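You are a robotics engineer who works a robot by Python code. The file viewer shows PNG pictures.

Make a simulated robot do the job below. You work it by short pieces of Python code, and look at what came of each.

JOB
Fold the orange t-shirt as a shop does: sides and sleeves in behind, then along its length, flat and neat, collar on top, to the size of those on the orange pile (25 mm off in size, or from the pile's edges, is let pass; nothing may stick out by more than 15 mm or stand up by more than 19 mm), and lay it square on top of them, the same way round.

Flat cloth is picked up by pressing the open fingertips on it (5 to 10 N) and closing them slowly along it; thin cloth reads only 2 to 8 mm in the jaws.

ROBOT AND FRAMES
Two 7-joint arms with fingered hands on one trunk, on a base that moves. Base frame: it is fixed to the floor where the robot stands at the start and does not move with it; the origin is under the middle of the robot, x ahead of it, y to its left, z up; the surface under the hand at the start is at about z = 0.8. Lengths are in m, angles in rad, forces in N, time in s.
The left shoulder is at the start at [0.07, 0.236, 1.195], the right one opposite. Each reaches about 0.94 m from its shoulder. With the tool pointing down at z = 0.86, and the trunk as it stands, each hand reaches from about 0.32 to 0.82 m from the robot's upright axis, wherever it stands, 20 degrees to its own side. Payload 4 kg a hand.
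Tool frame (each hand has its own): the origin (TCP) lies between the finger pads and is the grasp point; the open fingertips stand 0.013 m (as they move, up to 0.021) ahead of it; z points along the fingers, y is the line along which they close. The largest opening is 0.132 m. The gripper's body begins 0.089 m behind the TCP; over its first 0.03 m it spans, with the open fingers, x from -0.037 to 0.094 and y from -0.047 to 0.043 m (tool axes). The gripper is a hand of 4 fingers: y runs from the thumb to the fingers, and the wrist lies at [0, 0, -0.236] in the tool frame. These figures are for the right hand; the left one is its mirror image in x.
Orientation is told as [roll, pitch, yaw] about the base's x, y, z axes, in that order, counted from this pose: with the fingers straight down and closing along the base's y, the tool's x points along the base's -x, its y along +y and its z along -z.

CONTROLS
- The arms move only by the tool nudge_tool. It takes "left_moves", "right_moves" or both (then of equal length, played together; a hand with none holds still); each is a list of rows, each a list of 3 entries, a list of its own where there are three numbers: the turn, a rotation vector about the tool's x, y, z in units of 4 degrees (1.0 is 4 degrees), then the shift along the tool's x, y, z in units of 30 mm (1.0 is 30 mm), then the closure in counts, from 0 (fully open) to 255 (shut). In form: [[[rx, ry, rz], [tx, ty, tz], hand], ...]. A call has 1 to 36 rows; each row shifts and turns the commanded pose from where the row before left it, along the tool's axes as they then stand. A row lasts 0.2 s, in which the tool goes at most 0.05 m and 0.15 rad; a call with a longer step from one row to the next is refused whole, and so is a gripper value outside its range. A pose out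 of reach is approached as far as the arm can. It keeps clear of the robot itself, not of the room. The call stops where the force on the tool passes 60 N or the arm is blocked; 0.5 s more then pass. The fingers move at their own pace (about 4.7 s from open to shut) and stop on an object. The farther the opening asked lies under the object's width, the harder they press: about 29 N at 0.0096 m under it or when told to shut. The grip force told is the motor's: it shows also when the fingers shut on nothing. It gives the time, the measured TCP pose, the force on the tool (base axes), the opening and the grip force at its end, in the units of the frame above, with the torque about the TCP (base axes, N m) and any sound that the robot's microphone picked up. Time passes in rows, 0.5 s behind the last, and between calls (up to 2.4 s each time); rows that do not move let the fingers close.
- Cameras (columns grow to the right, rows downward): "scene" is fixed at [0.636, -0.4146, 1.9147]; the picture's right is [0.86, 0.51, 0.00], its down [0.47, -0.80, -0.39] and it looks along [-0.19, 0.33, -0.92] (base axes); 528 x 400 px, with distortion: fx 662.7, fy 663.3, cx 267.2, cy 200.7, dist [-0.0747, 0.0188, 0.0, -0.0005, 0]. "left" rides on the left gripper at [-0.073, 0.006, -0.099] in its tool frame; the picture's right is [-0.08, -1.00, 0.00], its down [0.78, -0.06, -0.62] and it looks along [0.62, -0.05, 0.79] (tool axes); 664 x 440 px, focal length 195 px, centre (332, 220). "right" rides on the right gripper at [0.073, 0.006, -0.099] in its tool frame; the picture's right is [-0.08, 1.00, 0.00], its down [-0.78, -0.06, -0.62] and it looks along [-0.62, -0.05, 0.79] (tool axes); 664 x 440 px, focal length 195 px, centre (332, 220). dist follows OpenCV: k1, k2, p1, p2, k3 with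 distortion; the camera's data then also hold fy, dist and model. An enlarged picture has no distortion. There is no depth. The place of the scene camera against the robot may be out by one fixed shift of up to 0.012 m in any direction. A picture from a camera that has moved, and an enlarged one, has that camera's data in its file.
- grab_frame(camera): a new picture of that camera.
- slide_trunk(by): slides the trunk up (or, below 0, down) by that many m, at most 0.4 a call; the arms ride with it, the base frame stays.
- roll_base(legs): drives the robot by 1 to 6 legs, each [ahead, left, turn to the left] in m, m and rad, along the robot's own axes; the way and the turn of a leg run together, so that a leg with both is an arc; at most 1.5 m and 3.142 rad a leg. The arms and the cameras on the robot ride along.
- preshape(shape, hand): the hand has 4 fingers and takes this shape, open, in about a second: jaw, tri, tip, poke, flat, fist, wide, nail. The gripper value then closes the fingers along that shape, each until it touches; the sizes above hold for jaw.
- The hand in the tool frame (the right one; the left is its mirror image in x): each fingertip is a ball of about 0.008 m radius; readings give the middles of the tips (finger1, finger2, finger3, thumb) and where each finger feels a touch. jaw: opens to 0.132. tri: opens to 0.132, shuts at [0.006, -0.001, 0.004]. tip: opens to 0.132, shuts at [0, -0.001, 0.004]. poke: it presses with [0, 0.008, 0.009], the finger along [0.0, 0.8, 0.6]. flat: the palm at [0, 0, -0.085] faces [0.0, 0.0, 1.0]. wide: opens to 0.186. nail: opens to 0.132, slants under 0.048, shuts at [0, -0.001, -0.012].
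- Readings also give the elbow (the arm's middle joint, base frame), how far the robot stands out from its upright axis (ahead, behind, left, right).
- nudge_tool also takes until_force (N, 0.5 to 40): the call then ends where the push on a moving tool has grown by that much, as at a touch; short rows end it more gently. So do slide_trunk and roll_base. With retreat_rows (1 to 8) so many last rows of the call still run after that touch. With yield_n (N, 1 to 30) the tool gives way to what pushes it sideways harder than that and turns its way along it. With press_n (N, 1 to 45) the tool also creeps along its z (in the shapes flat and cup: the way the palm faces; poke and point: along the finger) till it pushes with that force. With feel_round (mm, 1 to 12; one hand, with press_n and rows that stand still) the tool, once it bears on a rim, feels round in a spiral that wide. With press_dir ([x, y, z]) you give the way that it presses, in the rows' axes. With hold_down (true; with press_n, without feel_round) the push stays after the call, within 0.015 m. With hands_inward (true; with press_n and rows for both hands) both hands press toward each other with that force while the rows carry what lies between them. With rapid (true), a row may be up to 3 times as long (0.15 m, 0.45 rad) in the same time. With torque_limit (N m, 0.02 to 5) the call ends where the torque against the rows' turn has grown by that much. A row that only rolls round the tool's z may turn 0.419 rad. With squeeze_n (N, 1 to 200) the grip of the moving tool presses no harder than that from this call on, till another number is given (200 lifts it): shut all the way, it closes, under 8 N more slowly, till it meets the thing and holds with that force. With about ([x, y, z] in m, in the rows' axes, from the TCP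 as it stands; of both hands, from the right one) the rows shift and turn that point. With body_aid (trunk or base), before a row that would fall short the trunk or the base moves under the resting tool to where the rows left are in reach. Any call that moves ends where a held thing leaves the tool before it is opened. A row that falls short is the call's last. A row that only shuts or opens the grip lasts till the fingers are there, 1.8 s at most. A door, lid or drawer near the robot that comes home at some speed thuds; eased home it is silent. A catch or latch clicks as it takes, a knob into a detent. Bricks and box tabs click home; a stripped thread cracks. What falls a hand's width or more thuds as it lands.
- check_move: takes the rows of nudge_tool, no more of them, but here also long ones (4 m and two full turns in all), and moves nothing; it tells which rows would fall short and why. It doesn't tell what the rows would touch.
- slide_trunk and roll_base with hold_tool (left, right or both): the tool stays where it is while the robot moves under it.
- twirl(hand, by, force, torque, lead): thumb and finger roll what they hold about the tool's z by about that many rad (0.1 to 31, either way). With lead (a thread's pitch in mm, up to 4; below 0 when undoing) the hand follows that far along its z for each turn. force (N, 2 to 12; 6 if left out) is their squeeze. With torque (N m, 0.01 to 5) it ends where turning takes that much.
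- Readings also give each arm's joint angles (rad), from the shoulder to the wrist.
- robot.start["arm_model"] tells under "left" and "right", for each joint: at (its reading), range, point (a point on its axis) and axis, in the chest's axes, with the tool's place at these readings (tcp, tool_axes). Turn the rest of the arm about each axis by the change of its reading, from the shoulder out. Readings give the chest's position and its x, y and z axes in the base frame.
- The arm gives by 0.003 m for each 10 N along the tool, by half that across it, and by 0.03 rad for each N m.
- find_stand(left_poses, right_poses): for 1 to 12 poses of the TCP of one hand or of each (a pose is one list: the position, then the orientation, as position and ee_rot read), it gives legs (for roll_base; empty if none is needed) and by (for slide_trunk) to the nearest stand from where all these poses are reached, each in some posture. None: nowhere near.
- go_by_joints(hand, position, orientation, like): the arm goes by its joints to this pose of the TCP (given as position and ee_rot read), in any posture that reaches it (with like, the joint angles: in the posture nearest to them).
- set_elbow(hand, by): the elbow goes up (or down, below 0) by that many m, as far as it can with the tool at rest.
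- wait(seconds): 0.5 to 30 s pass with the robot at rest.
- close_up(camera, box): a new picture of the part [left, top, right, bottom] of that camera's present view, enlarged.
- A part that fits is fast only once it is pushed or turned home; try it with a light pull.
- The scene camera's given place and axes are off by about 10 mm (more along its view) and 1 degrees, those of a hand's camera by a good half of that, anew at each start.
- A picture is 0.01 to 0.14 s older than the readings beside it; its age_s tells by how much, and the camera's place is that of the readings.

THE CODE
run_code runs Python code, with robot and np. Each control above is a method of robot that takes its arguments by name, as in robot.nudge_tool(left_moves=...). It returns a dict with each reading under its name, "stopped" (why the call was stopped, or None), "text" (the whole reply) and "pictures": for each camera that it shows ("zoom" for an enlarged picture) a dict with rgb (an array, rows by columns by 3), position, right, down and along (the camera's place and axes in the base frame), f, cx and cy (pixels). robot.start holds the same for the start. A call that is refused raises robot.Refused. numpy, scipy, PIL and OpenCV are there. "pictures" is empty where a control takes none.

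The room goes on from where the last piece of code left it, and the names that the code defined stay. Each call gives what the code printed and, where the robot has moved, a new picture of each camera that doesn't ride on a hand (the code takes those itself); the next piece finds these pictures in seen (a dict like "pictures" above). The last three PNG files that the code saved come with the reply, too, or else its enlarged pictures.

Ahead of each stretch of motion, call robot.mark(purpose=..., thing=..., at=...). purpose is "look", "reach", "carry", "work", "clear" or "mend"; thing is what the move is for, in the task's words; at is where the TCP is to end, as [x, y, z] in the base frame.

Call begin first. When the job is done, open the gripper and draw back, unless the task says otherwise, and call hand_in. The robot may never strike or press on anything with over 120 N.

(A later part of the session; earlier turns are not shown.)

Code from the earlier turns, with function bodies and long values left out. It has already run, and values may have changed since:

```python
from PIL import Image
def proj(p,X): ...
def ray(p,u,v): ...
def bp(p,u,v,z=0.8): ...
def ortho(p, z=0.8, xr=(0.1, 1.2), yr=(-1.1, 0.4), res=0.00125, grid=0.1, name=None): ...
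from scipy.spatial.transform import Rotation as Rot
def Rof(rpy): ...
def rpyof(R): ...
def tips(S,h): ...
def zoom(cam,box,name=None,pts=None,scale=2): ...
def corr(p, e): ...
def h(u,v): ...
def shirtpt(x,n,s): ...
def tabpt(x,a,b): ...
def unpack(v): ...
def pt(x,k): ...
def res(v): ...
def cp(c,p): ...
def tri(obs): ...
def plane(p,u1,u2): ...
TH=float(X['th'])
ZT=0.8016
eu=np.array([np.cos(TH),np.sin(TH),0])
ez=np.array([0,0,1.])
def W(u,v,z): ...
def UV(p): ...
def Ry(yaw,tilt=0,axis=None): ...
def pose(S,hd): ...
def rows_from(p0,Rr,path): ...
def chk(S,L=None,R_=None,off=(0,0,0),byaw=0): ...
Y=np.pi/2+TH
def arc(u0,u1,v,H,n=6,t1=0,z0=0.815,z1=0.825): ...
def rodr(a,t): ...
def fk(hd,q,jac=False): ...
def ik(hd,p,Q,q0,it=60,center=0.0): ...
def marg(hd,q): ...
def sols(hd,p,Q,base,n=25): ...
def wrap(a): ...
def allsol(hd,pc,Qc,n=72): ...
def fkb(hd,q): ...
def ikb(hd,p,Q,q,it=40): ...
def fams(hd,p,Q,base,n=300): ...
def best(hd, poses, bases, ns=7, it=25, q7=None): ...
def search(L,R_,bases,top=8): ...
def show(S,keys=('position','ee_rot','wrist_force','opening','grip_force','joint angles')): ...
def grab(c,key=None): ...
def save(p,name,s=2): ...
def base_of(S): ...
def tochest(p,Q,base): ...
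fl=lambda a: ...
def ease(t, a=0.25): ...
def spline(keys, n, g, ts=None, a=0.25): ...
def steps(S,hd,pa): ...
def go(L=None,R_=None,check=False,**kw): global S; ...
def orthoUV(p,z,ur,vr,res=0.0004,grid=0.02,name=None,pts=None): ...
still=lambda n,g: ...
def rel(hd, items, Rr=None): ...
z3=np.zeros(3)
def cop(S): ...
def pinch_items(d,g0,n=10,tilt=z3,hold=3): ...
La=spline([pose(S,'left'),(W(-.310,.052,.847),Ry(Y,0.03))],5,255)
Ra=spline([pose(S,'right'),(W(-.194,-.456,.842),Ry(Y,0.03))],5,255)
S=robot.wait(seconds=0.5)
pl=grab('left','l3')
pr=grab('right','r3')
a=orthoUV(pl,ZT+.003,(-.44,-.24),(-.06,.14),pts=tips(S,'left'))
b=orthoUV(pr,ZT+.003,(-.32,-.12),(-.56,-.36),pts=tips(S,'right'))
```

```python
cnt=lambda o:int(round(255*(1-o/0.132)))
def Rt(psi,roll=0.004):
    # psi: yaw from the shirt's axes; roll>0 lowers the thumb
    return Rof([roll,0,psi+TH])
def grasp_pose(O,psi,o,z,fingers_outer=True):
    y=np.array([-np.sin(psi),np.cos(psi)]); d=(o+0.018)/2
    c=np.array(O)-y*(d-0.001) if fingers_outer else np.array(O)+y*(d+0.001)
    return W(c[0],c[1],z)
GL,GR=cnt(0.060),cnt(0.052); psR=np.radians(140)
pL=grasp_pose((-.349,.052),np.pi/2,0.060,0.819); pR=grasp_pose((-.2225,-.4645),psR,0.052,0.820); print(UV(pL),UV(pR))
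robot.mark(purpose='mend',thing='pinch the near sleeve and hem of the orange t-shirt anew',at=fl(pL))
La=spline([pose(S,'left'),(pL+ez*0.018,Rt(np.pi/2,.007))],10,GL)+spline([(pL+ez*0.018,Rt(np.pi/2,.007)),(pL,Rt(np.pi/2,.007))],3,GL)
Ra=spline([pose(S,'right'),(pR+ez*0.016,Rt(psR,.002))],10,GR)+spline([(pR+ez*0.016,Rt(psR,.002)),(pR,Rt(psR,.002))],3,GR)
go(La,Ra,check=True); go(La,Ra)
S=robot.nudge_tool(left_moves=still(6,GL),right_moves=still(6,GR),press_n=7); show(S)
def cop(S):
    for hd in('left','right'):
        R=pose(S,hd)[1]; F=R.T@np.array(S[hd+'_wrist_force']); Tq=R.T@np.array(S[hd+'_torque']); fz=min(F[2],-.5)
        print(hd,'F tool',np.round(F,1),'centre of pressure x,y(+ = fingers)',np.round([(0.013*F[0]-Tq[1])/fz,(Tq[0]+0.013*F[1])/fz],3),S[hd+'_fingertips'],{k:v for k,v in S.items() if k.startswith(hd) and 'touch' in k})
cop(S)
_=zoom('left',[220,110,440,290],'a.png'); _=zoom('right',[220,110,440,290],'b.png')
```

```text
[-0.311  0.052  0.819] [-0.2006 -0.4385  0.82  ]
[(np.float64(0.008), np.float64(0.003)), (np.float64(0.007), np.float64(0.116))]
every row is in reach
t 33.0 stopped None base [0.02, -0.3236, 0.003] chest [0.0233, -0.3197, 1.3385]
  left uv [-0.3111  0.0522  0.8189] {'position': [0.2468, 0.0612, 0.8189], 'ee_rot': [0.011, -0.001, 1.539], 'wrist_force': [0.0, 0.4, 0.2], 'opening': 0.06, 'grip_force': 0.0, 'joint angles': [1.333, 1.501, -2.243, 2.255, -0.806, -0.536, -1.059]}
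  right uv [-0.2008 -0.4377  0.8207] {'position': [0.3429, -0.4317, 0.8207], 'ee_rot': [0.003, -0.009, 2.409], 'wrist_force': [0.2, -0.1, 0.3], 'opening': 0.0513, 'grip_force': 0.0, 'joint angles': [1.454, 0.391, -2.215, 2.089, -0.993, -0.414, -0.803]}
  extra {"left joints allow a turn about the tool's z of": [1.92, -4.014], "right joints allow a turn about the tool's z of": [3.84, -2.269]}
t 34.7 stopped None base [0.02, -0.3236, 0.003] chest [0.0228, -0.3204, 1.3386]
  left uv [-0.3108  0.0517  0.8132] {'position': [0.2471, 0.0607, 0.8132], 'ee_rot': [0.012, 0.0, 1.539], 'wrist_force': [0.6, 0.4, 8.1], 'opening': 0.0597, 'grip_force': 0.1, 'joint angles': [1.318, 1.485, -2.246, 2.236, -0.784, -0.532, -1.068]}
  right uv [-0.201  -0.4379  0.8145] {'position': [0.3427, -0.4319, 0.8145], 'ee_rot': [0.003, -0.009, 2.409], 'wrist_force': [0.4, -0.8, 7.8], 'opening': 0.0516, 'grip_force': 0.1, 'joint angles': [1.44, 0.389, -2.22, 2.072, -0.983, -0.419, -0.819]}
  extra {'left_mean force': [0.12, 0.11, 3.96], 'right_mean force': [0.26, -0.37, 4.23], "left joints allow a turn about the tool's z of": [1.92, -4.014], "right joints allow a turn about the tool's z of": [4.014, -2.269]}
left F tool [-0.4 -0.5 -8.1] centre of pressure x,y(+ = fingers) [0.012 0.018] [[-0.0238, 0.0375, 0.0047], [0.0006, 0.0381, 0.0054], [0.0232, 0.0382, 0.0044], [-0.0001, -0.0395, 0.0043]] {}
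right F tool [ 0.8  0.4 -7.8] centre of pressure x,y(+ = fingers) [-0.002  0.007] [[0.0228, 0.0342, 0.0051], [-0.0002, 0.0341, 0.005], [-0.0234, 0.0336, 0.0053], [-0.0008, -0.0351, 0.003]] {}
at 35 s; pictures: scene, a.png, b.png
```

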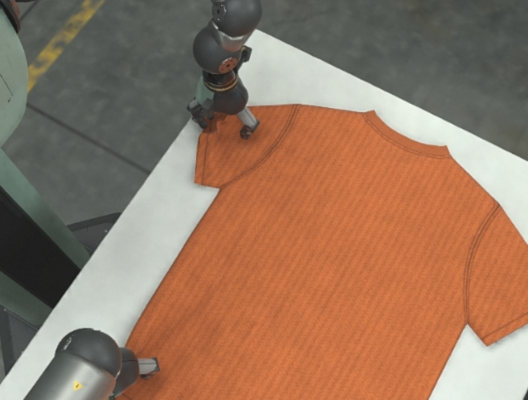

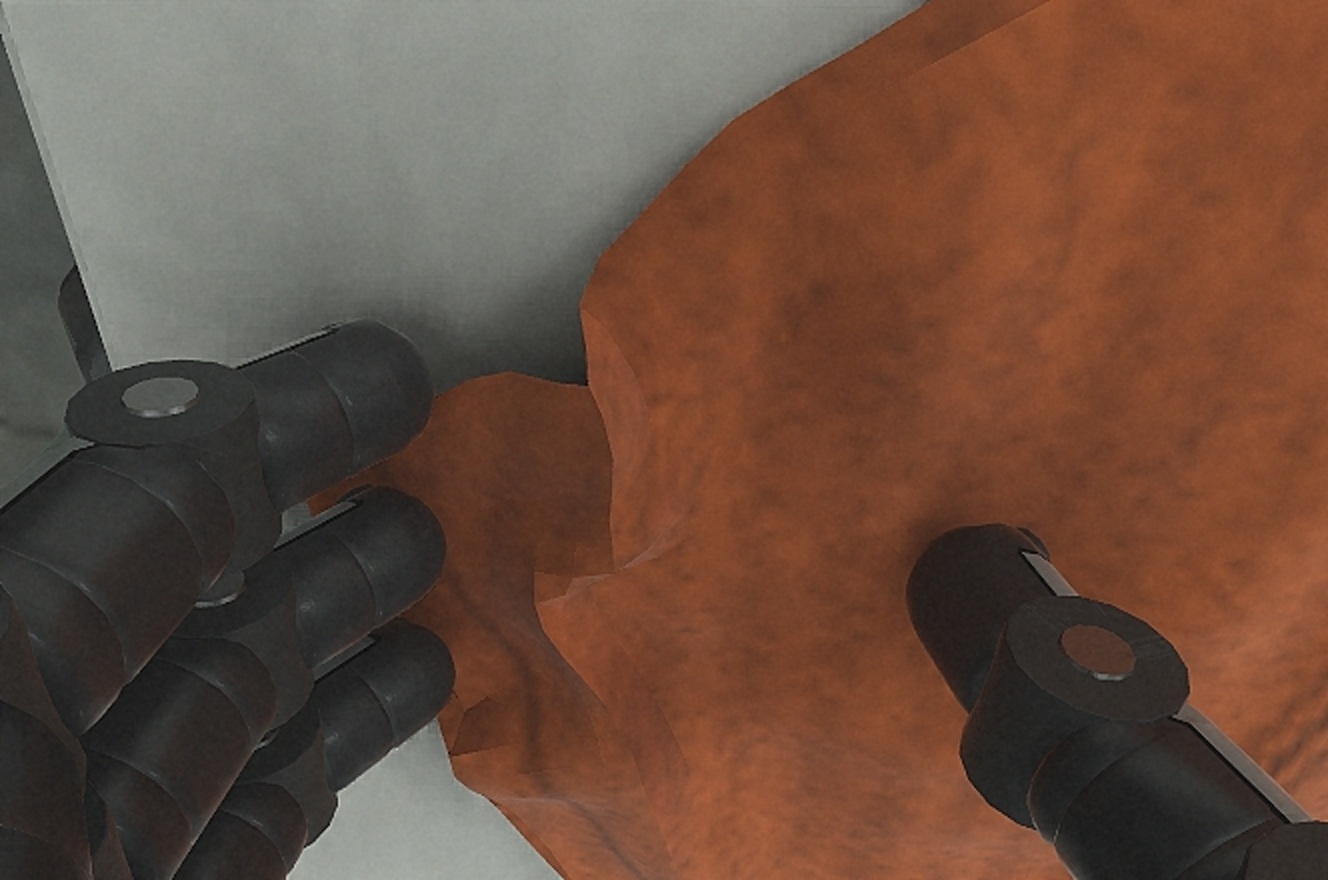

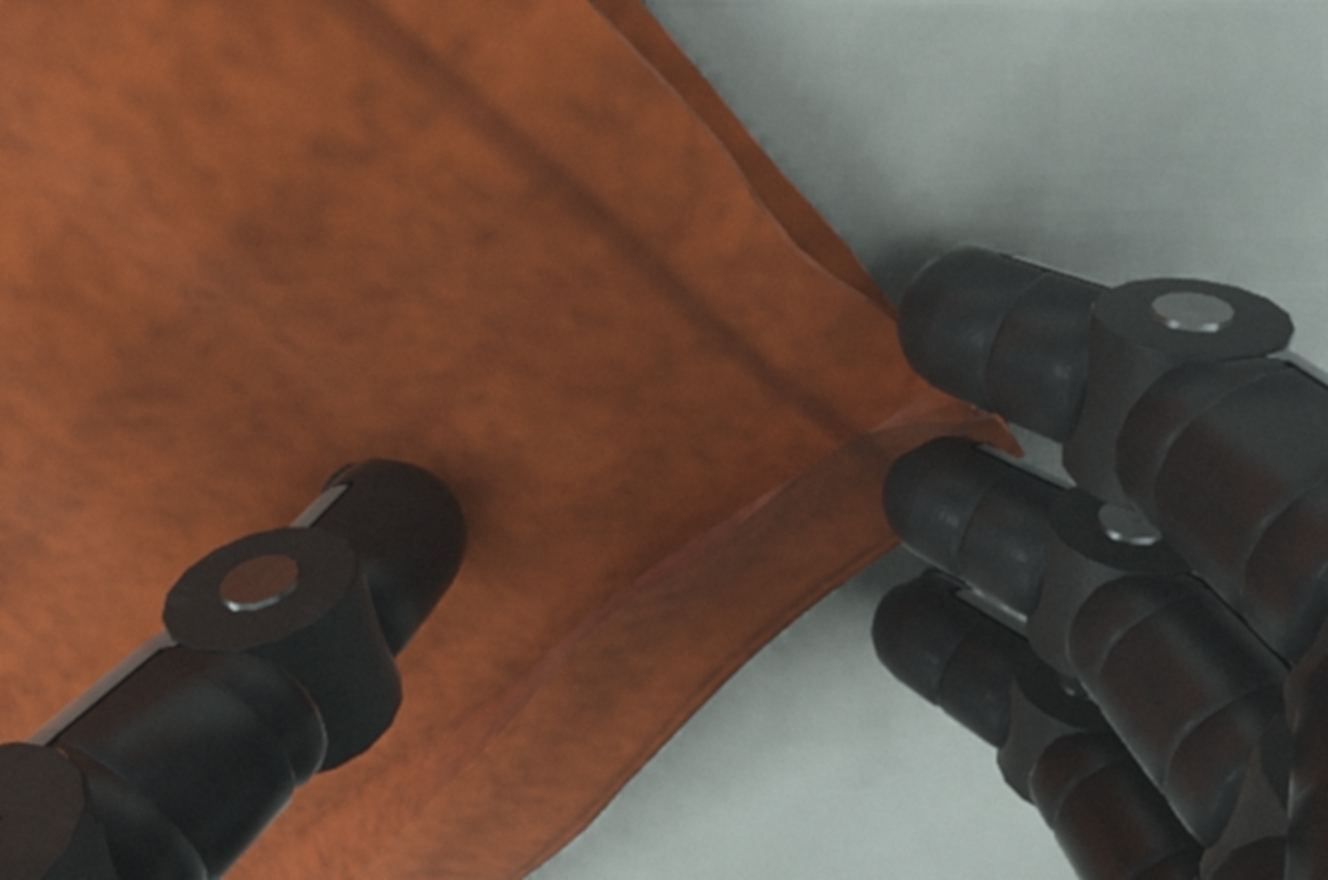

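```python
def close_items(hd,o0,o1,n,inner='thumb',frac=1.0,hold=2,roll=0):
    R=pose(S,hd)[1]; y=R[:,1].copy(); y[2]=0; y/=np.linalg.norm(y); d=(-y if inner=='thumb' else y)*(o0-o1)/2*frac
    w=-R[:,0]*roll/n
    return rel(hd,[(w,d/n,cnt(o0+(o1-o0)*(i+1)/n)) for i in range(n)]+[(z3,z3,cnt(o1))]*hold)
S=robot.nudge_tool(left_moves=close_items('left',.060,.016,10,roll=.004),right_moves=close_items('right',.052,.016,10),press_n=7); show(S); cop(S)
_=zoom('left',[220,110,440,290],'a.png'); _=zoom('right',[220,110,440,290],'b.png'); _=zoom('scene',[160,70,300,210],'c.png')
```

```text
t 37.6 stopped None base [0.02, -0.3236, 0.003] chest [0.0223, -0.3205, 1.3387]
  left uv [-0.2897  0.0516  0.8113] {'position': [0.2682, 0.0599, 0.8113], 'ee_rot': [0.012, -0.002, 1.538], 'wrist_force': [-1.6, 0.8, 7.8], 'opening': 0.0104, 'grip_force': 2.8, 'joint angles': [1.326, 1.433, -2.218, 2.197, -0.813, -0.499, -1.028]}
  right uv [-0.1895 -0.4258  0.8124] {'position': [0.3545, -0.4201, 0.8124], 'ee_rot': [0.005, -0.007, 2.409], 'wrist_force': [-0.2, -2.0, 9.3], 'opening': 0.0119, 'grip_force': 2.3, 'joint angles': [1.435, 0.356, -2.201, 2.021, -0.991, -0.386, -0.824]}
  extra {'left_mean force': [-1.08, 1.08, 6.63], 'right_mean force': [0.21, -1.37, 6.45], 'right_touch': [None, None, [-0.0226, 0.0101, 0.0129], None], "left joints allow a turn about the tool's z of": [1.92, -4.014], "right joints allow a turn about the tool's z of": [4.014, -2.269]}
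left F tool [-0.8  1.7 -7.8] centre of pressure x,y(+ = fingers) [0.008 0.001] [[-0.0231, 0.0101, 0.0036], [-0.0002, 0.0126, 0.0035], [0.0231, 0.0105, 0.0035], [-0.0005, -0.0079, 0.0013]] {}
right F tool [ 1.1  1.7 -9.3] centre of pressure x,y(+ = fingers) [-0.007  0.008] [[0.0237, 0.0132, 0.0035], [0.0, 0.0138, 0.003], [-0.0223, 0.0122, 0.0042], [-0.0002, -0.0092, 0.0005]] {'right_touch': [None, None, [-0.0226, 0.0101, 0.0129], None]}
at 38 s; pictures: scene, a.png, b.png, c.png
```

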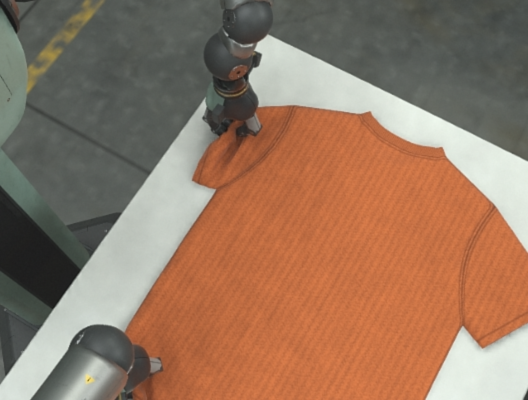

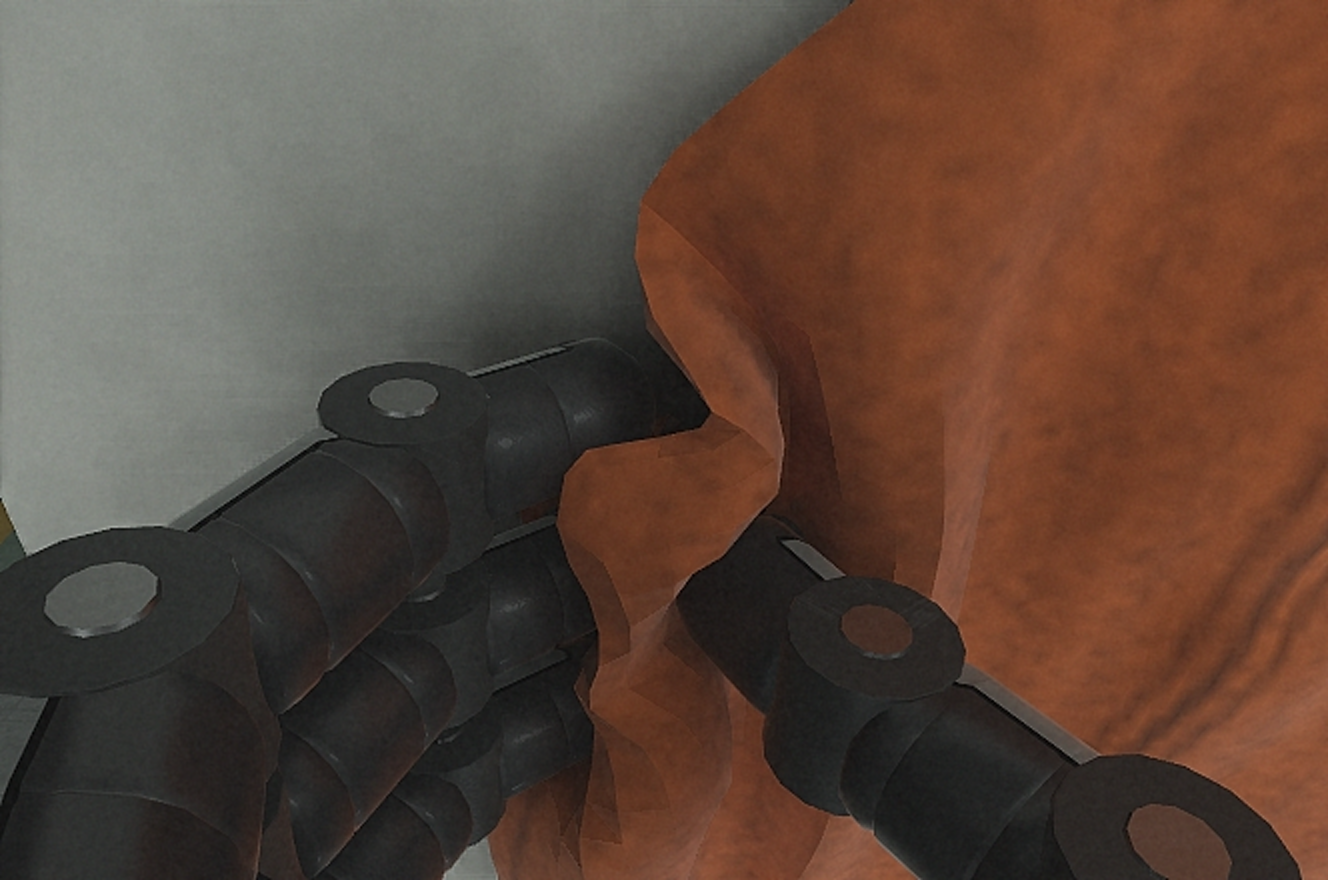

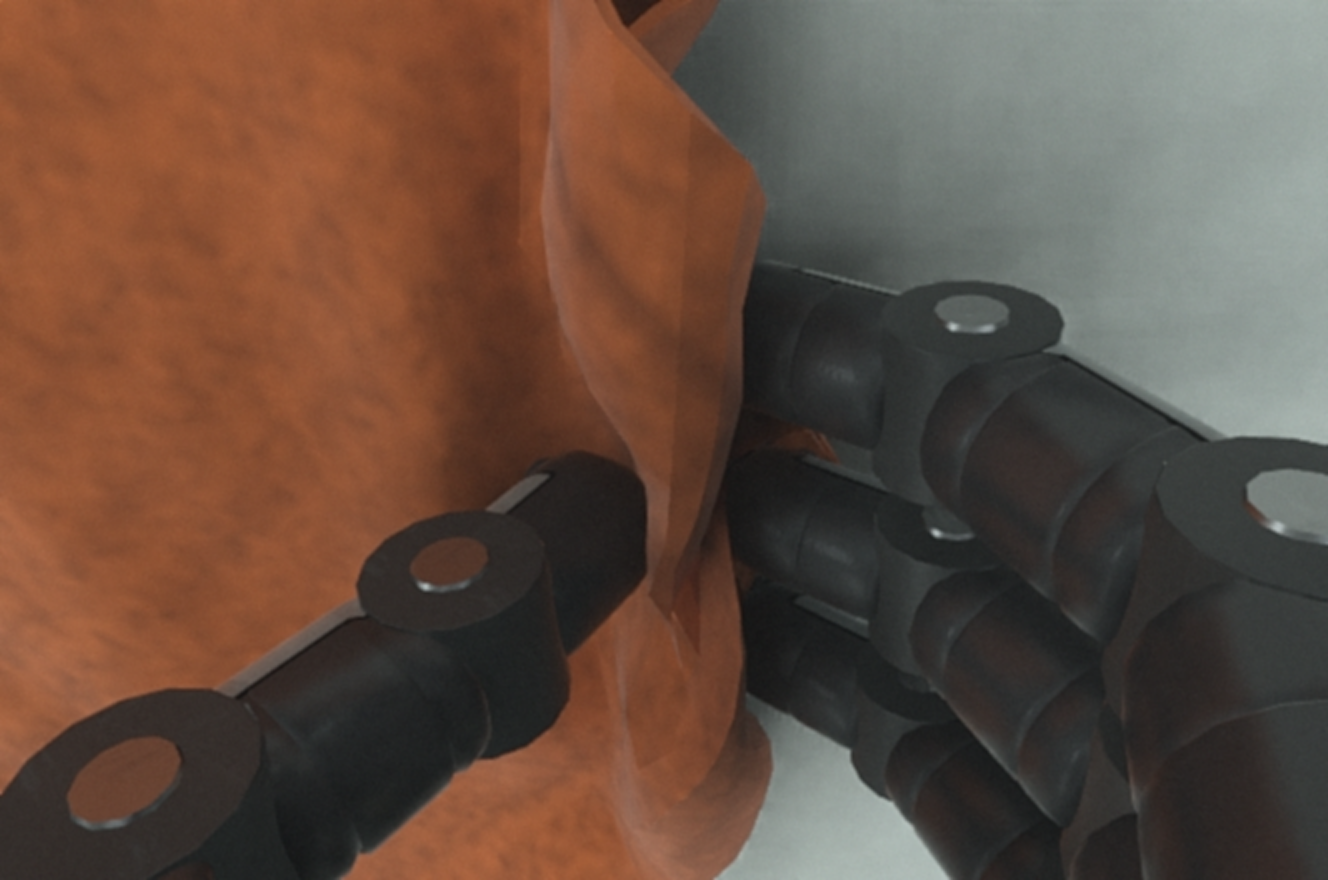

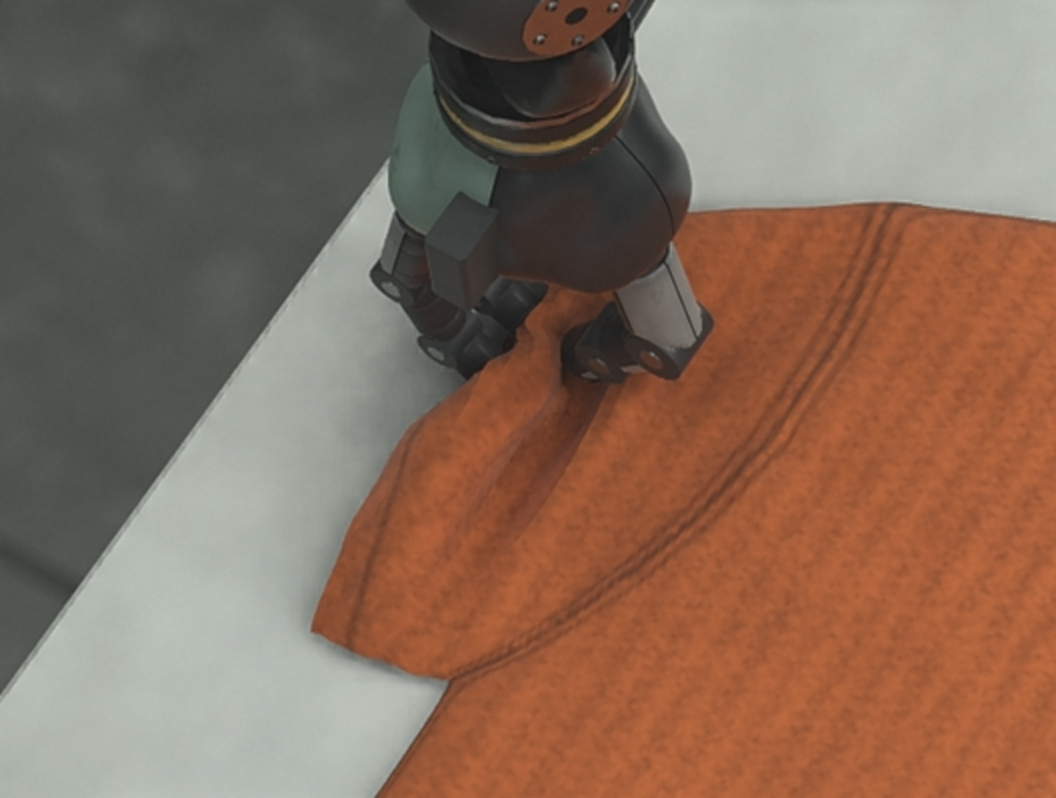

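```python
S=robot.nudge_tool(left_moves=close_items('left',.016,.0,4,frac=0.6,hold=3),right_moves=close_items('right',.016,.0,4,frac=0.6,hold=3),press_n=5,squeeze_n=12); show(S); cop(S)
_=zoom('left',[220,110,440,290],'a.png'); _=zoom('right',[220,110,440,290],'b.png')
```

```text
t 40.1 stopped None base [0.02, -0.3236, 0.003] chest [0.0231, -0.3202, 1.3386]
  left uv [-0.2841  0.0516  0.8115] {'position': [0.2737, 0.0598, 0.8115], 'ee_rot': [0.008, -0.002, 1.539], 'wrist_force': [-0.2, 0.4, 4.4], 'opening': 0.0061, 'grip_force': 12.3, 'joint angles': [1.33, 1.426, -2.21, 2.192, -0.82, -0.494, -1.021]}
  right uv [-0.1868 -0.4213  0.8135] {'position': [0.3573, -0.4157, 0.8135], 'ee_rot': [0.007, -0.007, 2.408], 'wrist_force': [0.0, -1.8, 5.3], 'opening': 0.0061, 'grip_force': 11.7, 'joint angles': [1.436, 0.347, -2.192, 2.012, -0.997, -0.379, -0.817]}
  extra {'left_mean force': [-0.43, 0.22, 3.83], 'right_mean force': [-0.3, -1.26, 4.8], "left joints allow a turn about the tool's z of": [1.92, -4.014], "right joints allow a turn about the tool's z of": [4.014, -2.269]}
left F tool [-0.4  0.2 -4.4] centre of pressure x,y(+ = fingers) [ 0.008 -0.003] [[-0.0226, 0.0045, 0.0023], [-0.0001, 0.0116, 0.0044], [0.0229, 0.0069, 0.0028], [-0.0002, -0.0075, 0.0016]] {}
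right F tool [ 1.2  1.4 -5.3] centre of pressure x,y(+ = fingers) [-0.021  0.008] [[0.0226, 0.0084, 0.0041], [0.0001, 0.0118, 0.0046], [-0.0229, 0.0079, 0.0041], [-0.0001, -0.0073, 0.0016]] {}
at 40 s; pictures: scene, a.png, b.png
```

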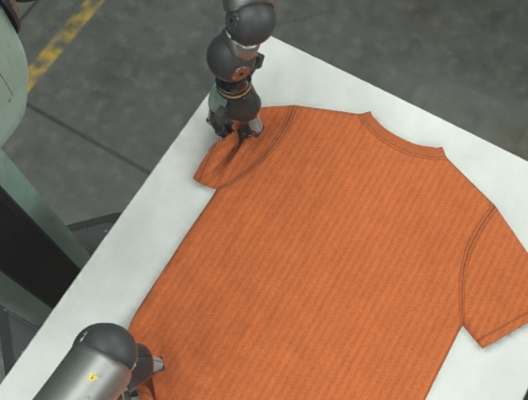

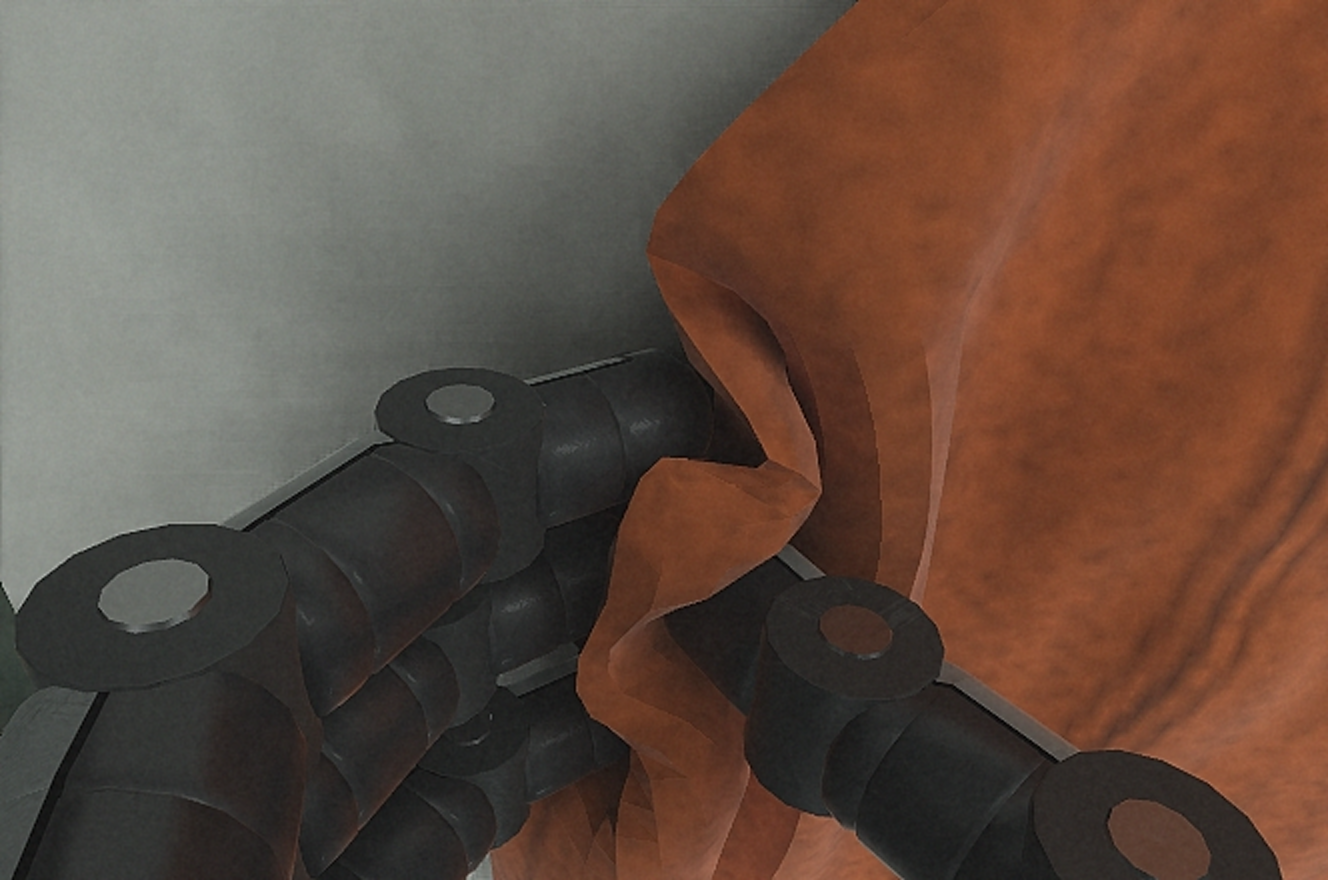

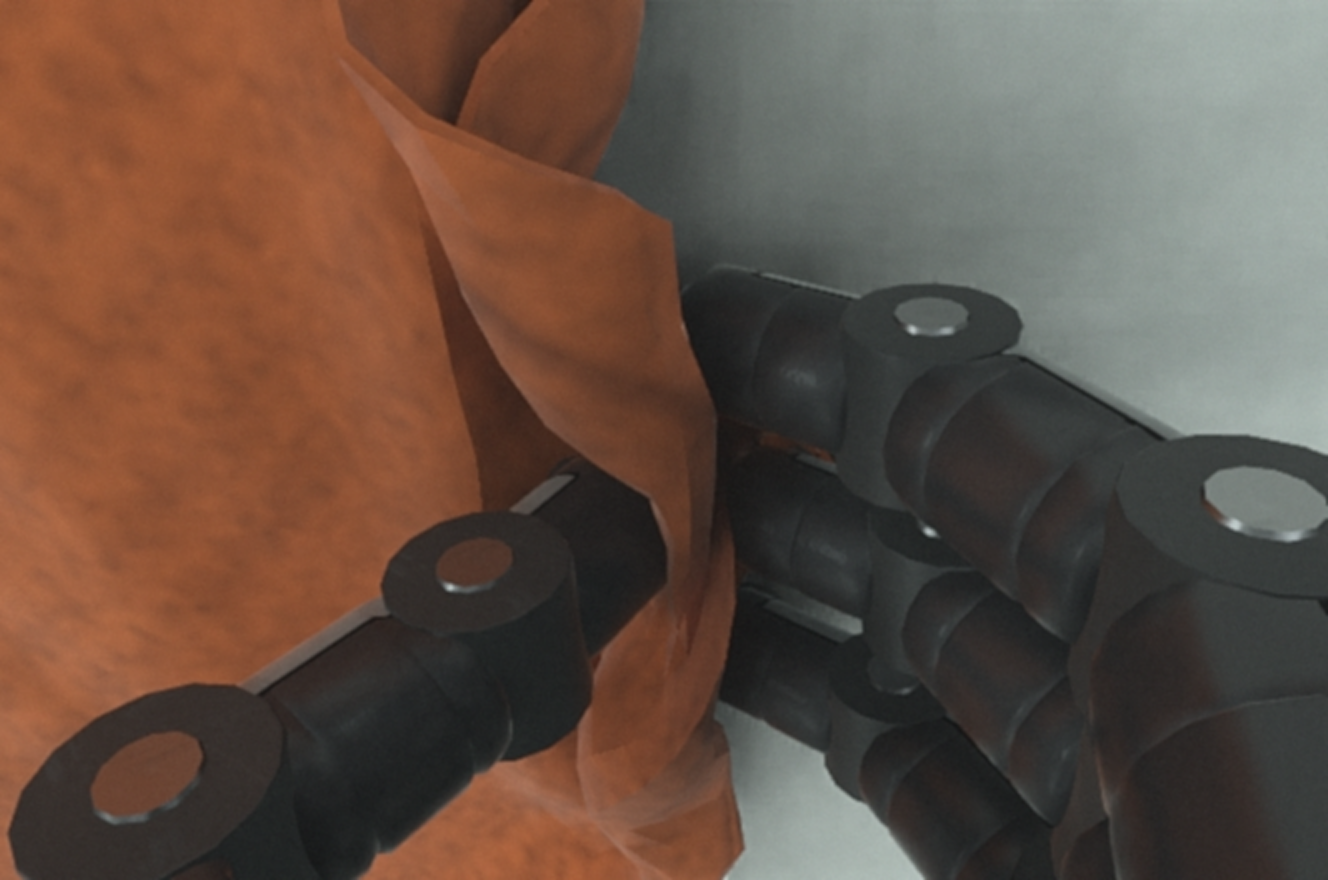

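```python
def scene_hi():
    # 2x2 enlarged tiles of the scene camera
    return [cp('scene',robot.close_up(camera='scene',box=b)['pictures']['zoom']) for b in([0,0,280,212],[248,0,528,212],[0,188,280,400],[248,188,528,400])]
def mosaicUV(ps,z,ur,vr,res=0.0008,grid=0.05,name=None,pts=None):
    out=None
    for p in ps:
        q=dict(p); a=orthoUV(q,z,ur,vr,res,grid,pts=pts)
        q['rgb']=np.full_like(p['rgb'],255); q['rgb'][:3]=0;q['rgb'][-3:]=0;q['rgb'][:,:3]=0;q['rgb'][:,-3:]=0
        m=orthoUV(q,z,ur,vr,res,grid=10)[...,1]>180
        if out is None: out=a
        else: out[m]=a[m]
    if name: Image.fromarray(out).save(name)
    return out
sc=grab('scene')
_=mosaicUV([sc]+scene_hi(),ZT+.002,(-.42,.42),(-.56,.32),name='a.png')
save(grab('right'),'b.png'); save(grab('left'),'c.png')
```

```text
at 40 s; pictures: a.png, b.png, c.png
```

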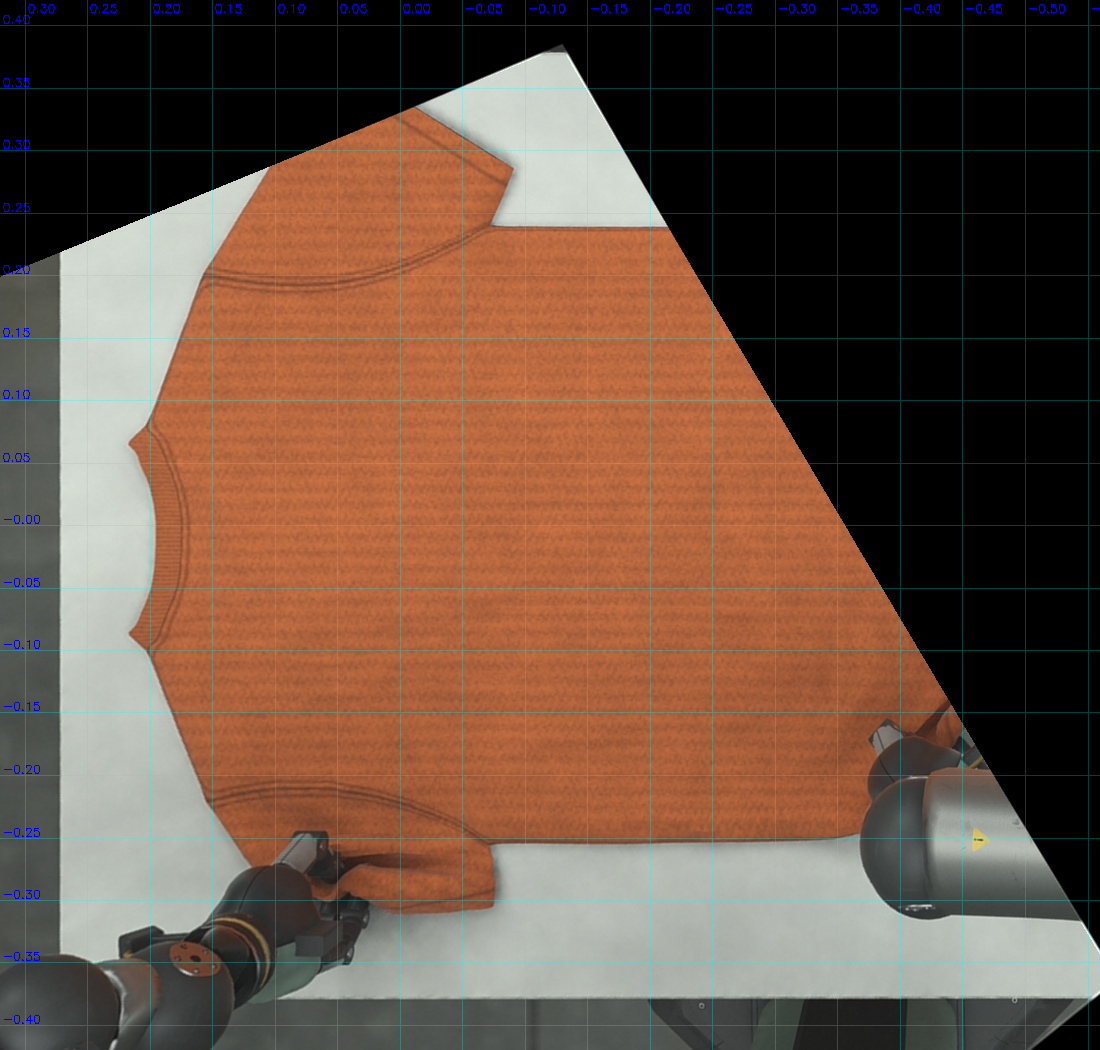

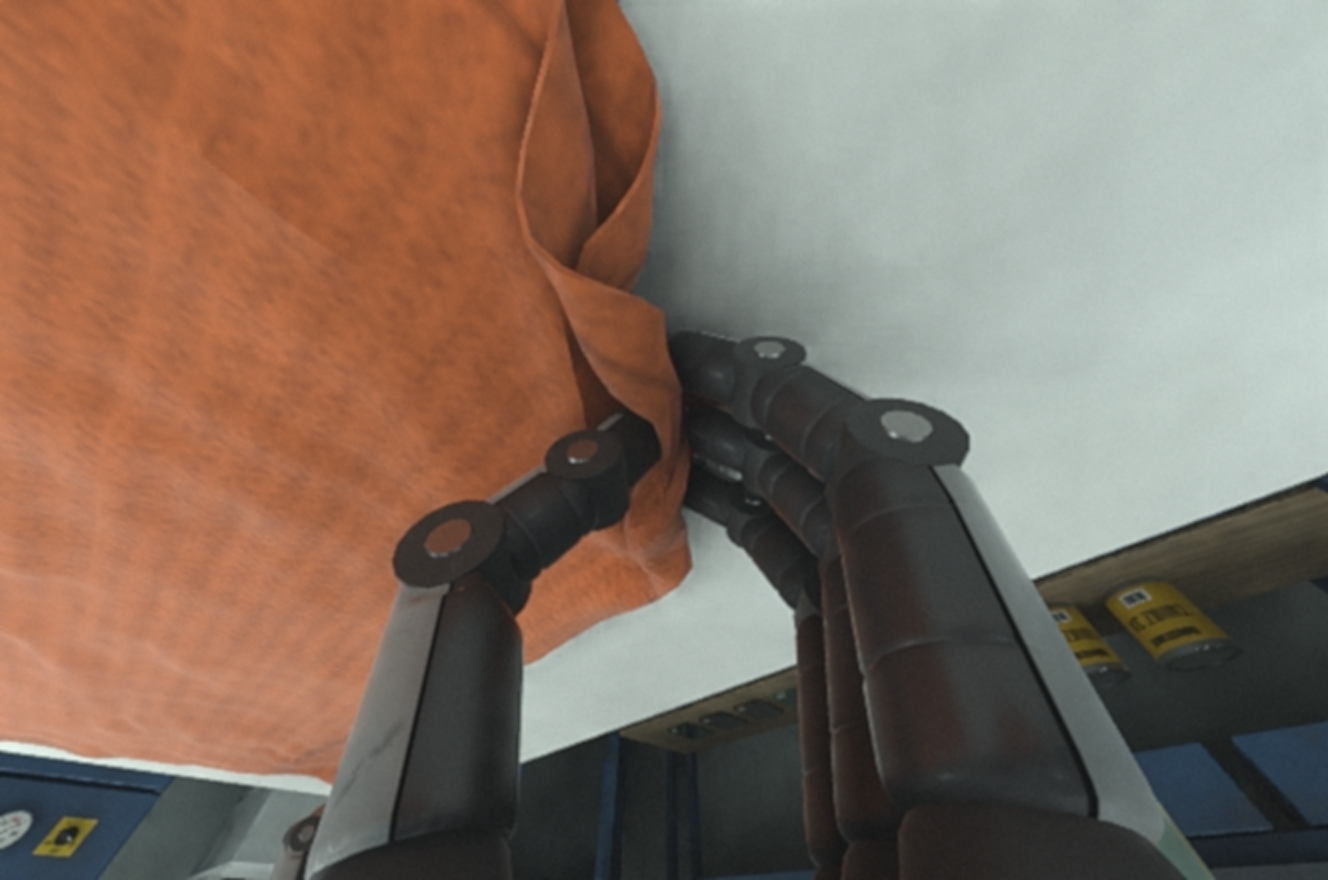

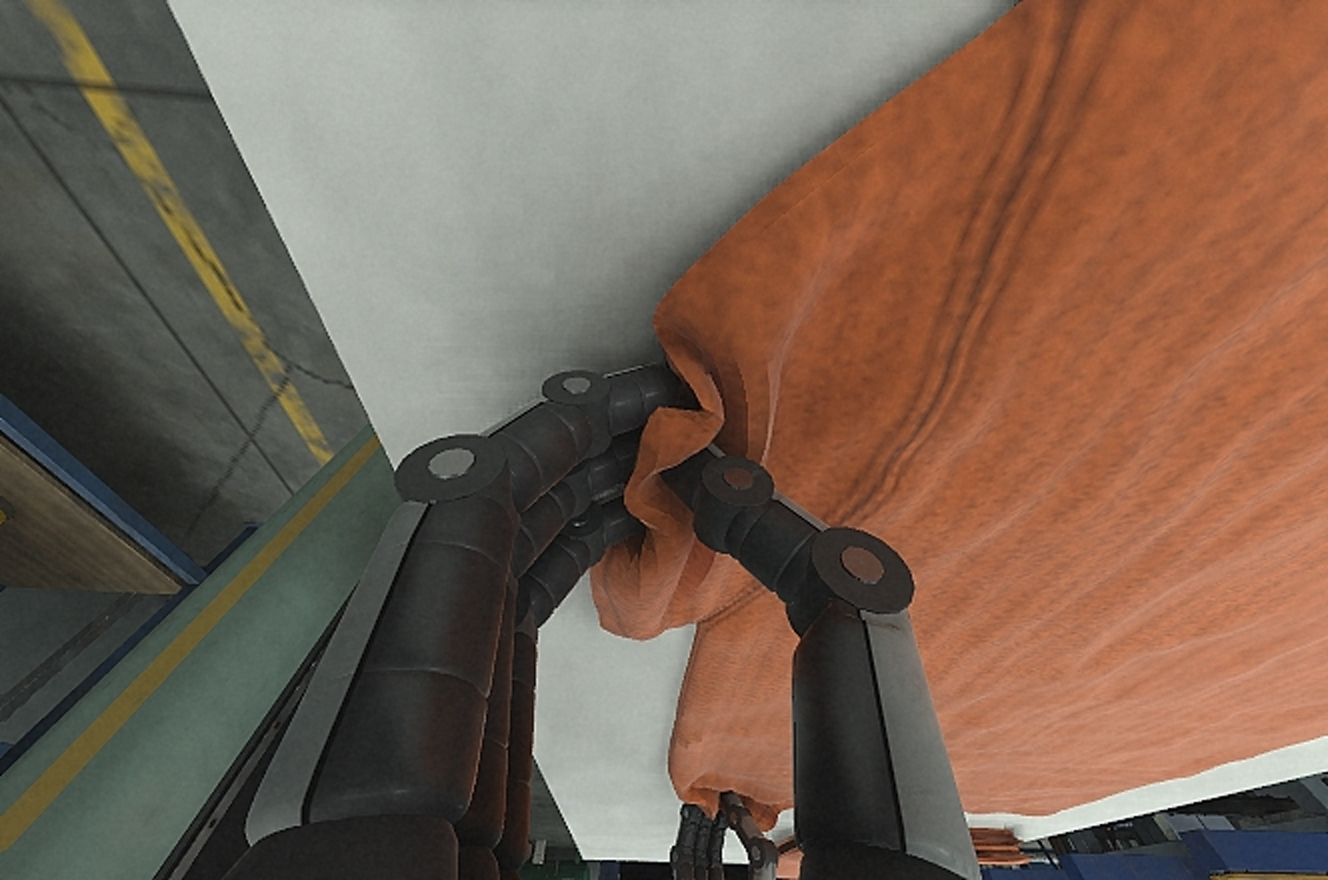

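```python
def flip_path(S,hd,end,H,psi0,psi1,roll1,mid_tilt,f0,f1,n,start,a=0.2):
    s0=np.array(start); e=np.array(end); out=[]
    for t in f0+(f1-f0)*ease(np.arange(1,n+1)/n,a):
        f=np.pi*t; w=(1-np.cos(f))/2
        p=s0+(e-s0)*w; p[2]+=H*np.sin(f)
        R=Rot.from_rotvec(eu*mid_tilt*np.sin(f)).as_matrix()@Rt(psi0+(psi1-psi0)*(0.5*w+0.5*t),roll1*t)
        out.append((W(*p),R,255))
    return out
sL=UV(S['left_position']); sR=UV(S['right_position'])
eL=(-0.014,0.050,0.829); eR=(-0.110,-0.425,0.829)
argsL=(eL,0.105,np.pi/2,np.pi/2,0.3,0); argsR=(eR,0.042,psR,np.radians(40),0.3,0.25)
full=[flip_path(S,'left',*argsL,0,1,24,sL),flip_path(S,'right',*argsR,0,1,24,sR)]
go(*full,check=True)
robot.mark(purpose='work',thing='fold the near side and sleeve of the orange t-shirt',at=fl(W(*eL)))
go(flip_path(S,'left',*argsL,0,.55,14,sL),flip_path(S,'right',*argsR,0,.55,14,sR))
save(grab('right'),'b.png'); save(grab('left'),'c.png'); save(grab('scene'),'a.png')
```

```text
[(np.float64(0.022), np.float64(0.016)), (np.float64(0.007), np.float64(0.118))]
every row is in reach
t 43.4 stopped None base [0.02, -0.3236, 0.003] chest [0.0247, -0.3203, 1.3393]
  left uv [-0.1275  0.0508  0.9237] {'position': [0.4303, 0.0545, 0.9237], 'ee_rot': [0.166, 0.0, 1.545], 'wrist_force': [-0.2, 0.0, -0.3], 'opening': 0.0061, 'grip_force': 12.0, 'joint angles': [1.682, 1.105, -2.063, 1.89, -1.304, 0.035, -0.834]}
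  right uv [-0.1421 -0.423   0.8627] {'position': [0.402, -0.4187, 0.8627], 'ee_rot': [0.188, -0.246, 1.429], 'wrist_force': [0.6, 0.4, 0.1], 'opening': 0.0052, 'grip_force': 11.8, 'joint angles': [1.436, 0.656, -2.005, 1.963, -0.916, -0.059, -0.227]}
  extra {"left joints allow a turn about the tool's z of": [2.269, -3.84], "right joints allow a turn about the tool's z of": [3.316, -2.967]}
at 44 s; pictures: scene, b.png, c.png, a.png
```

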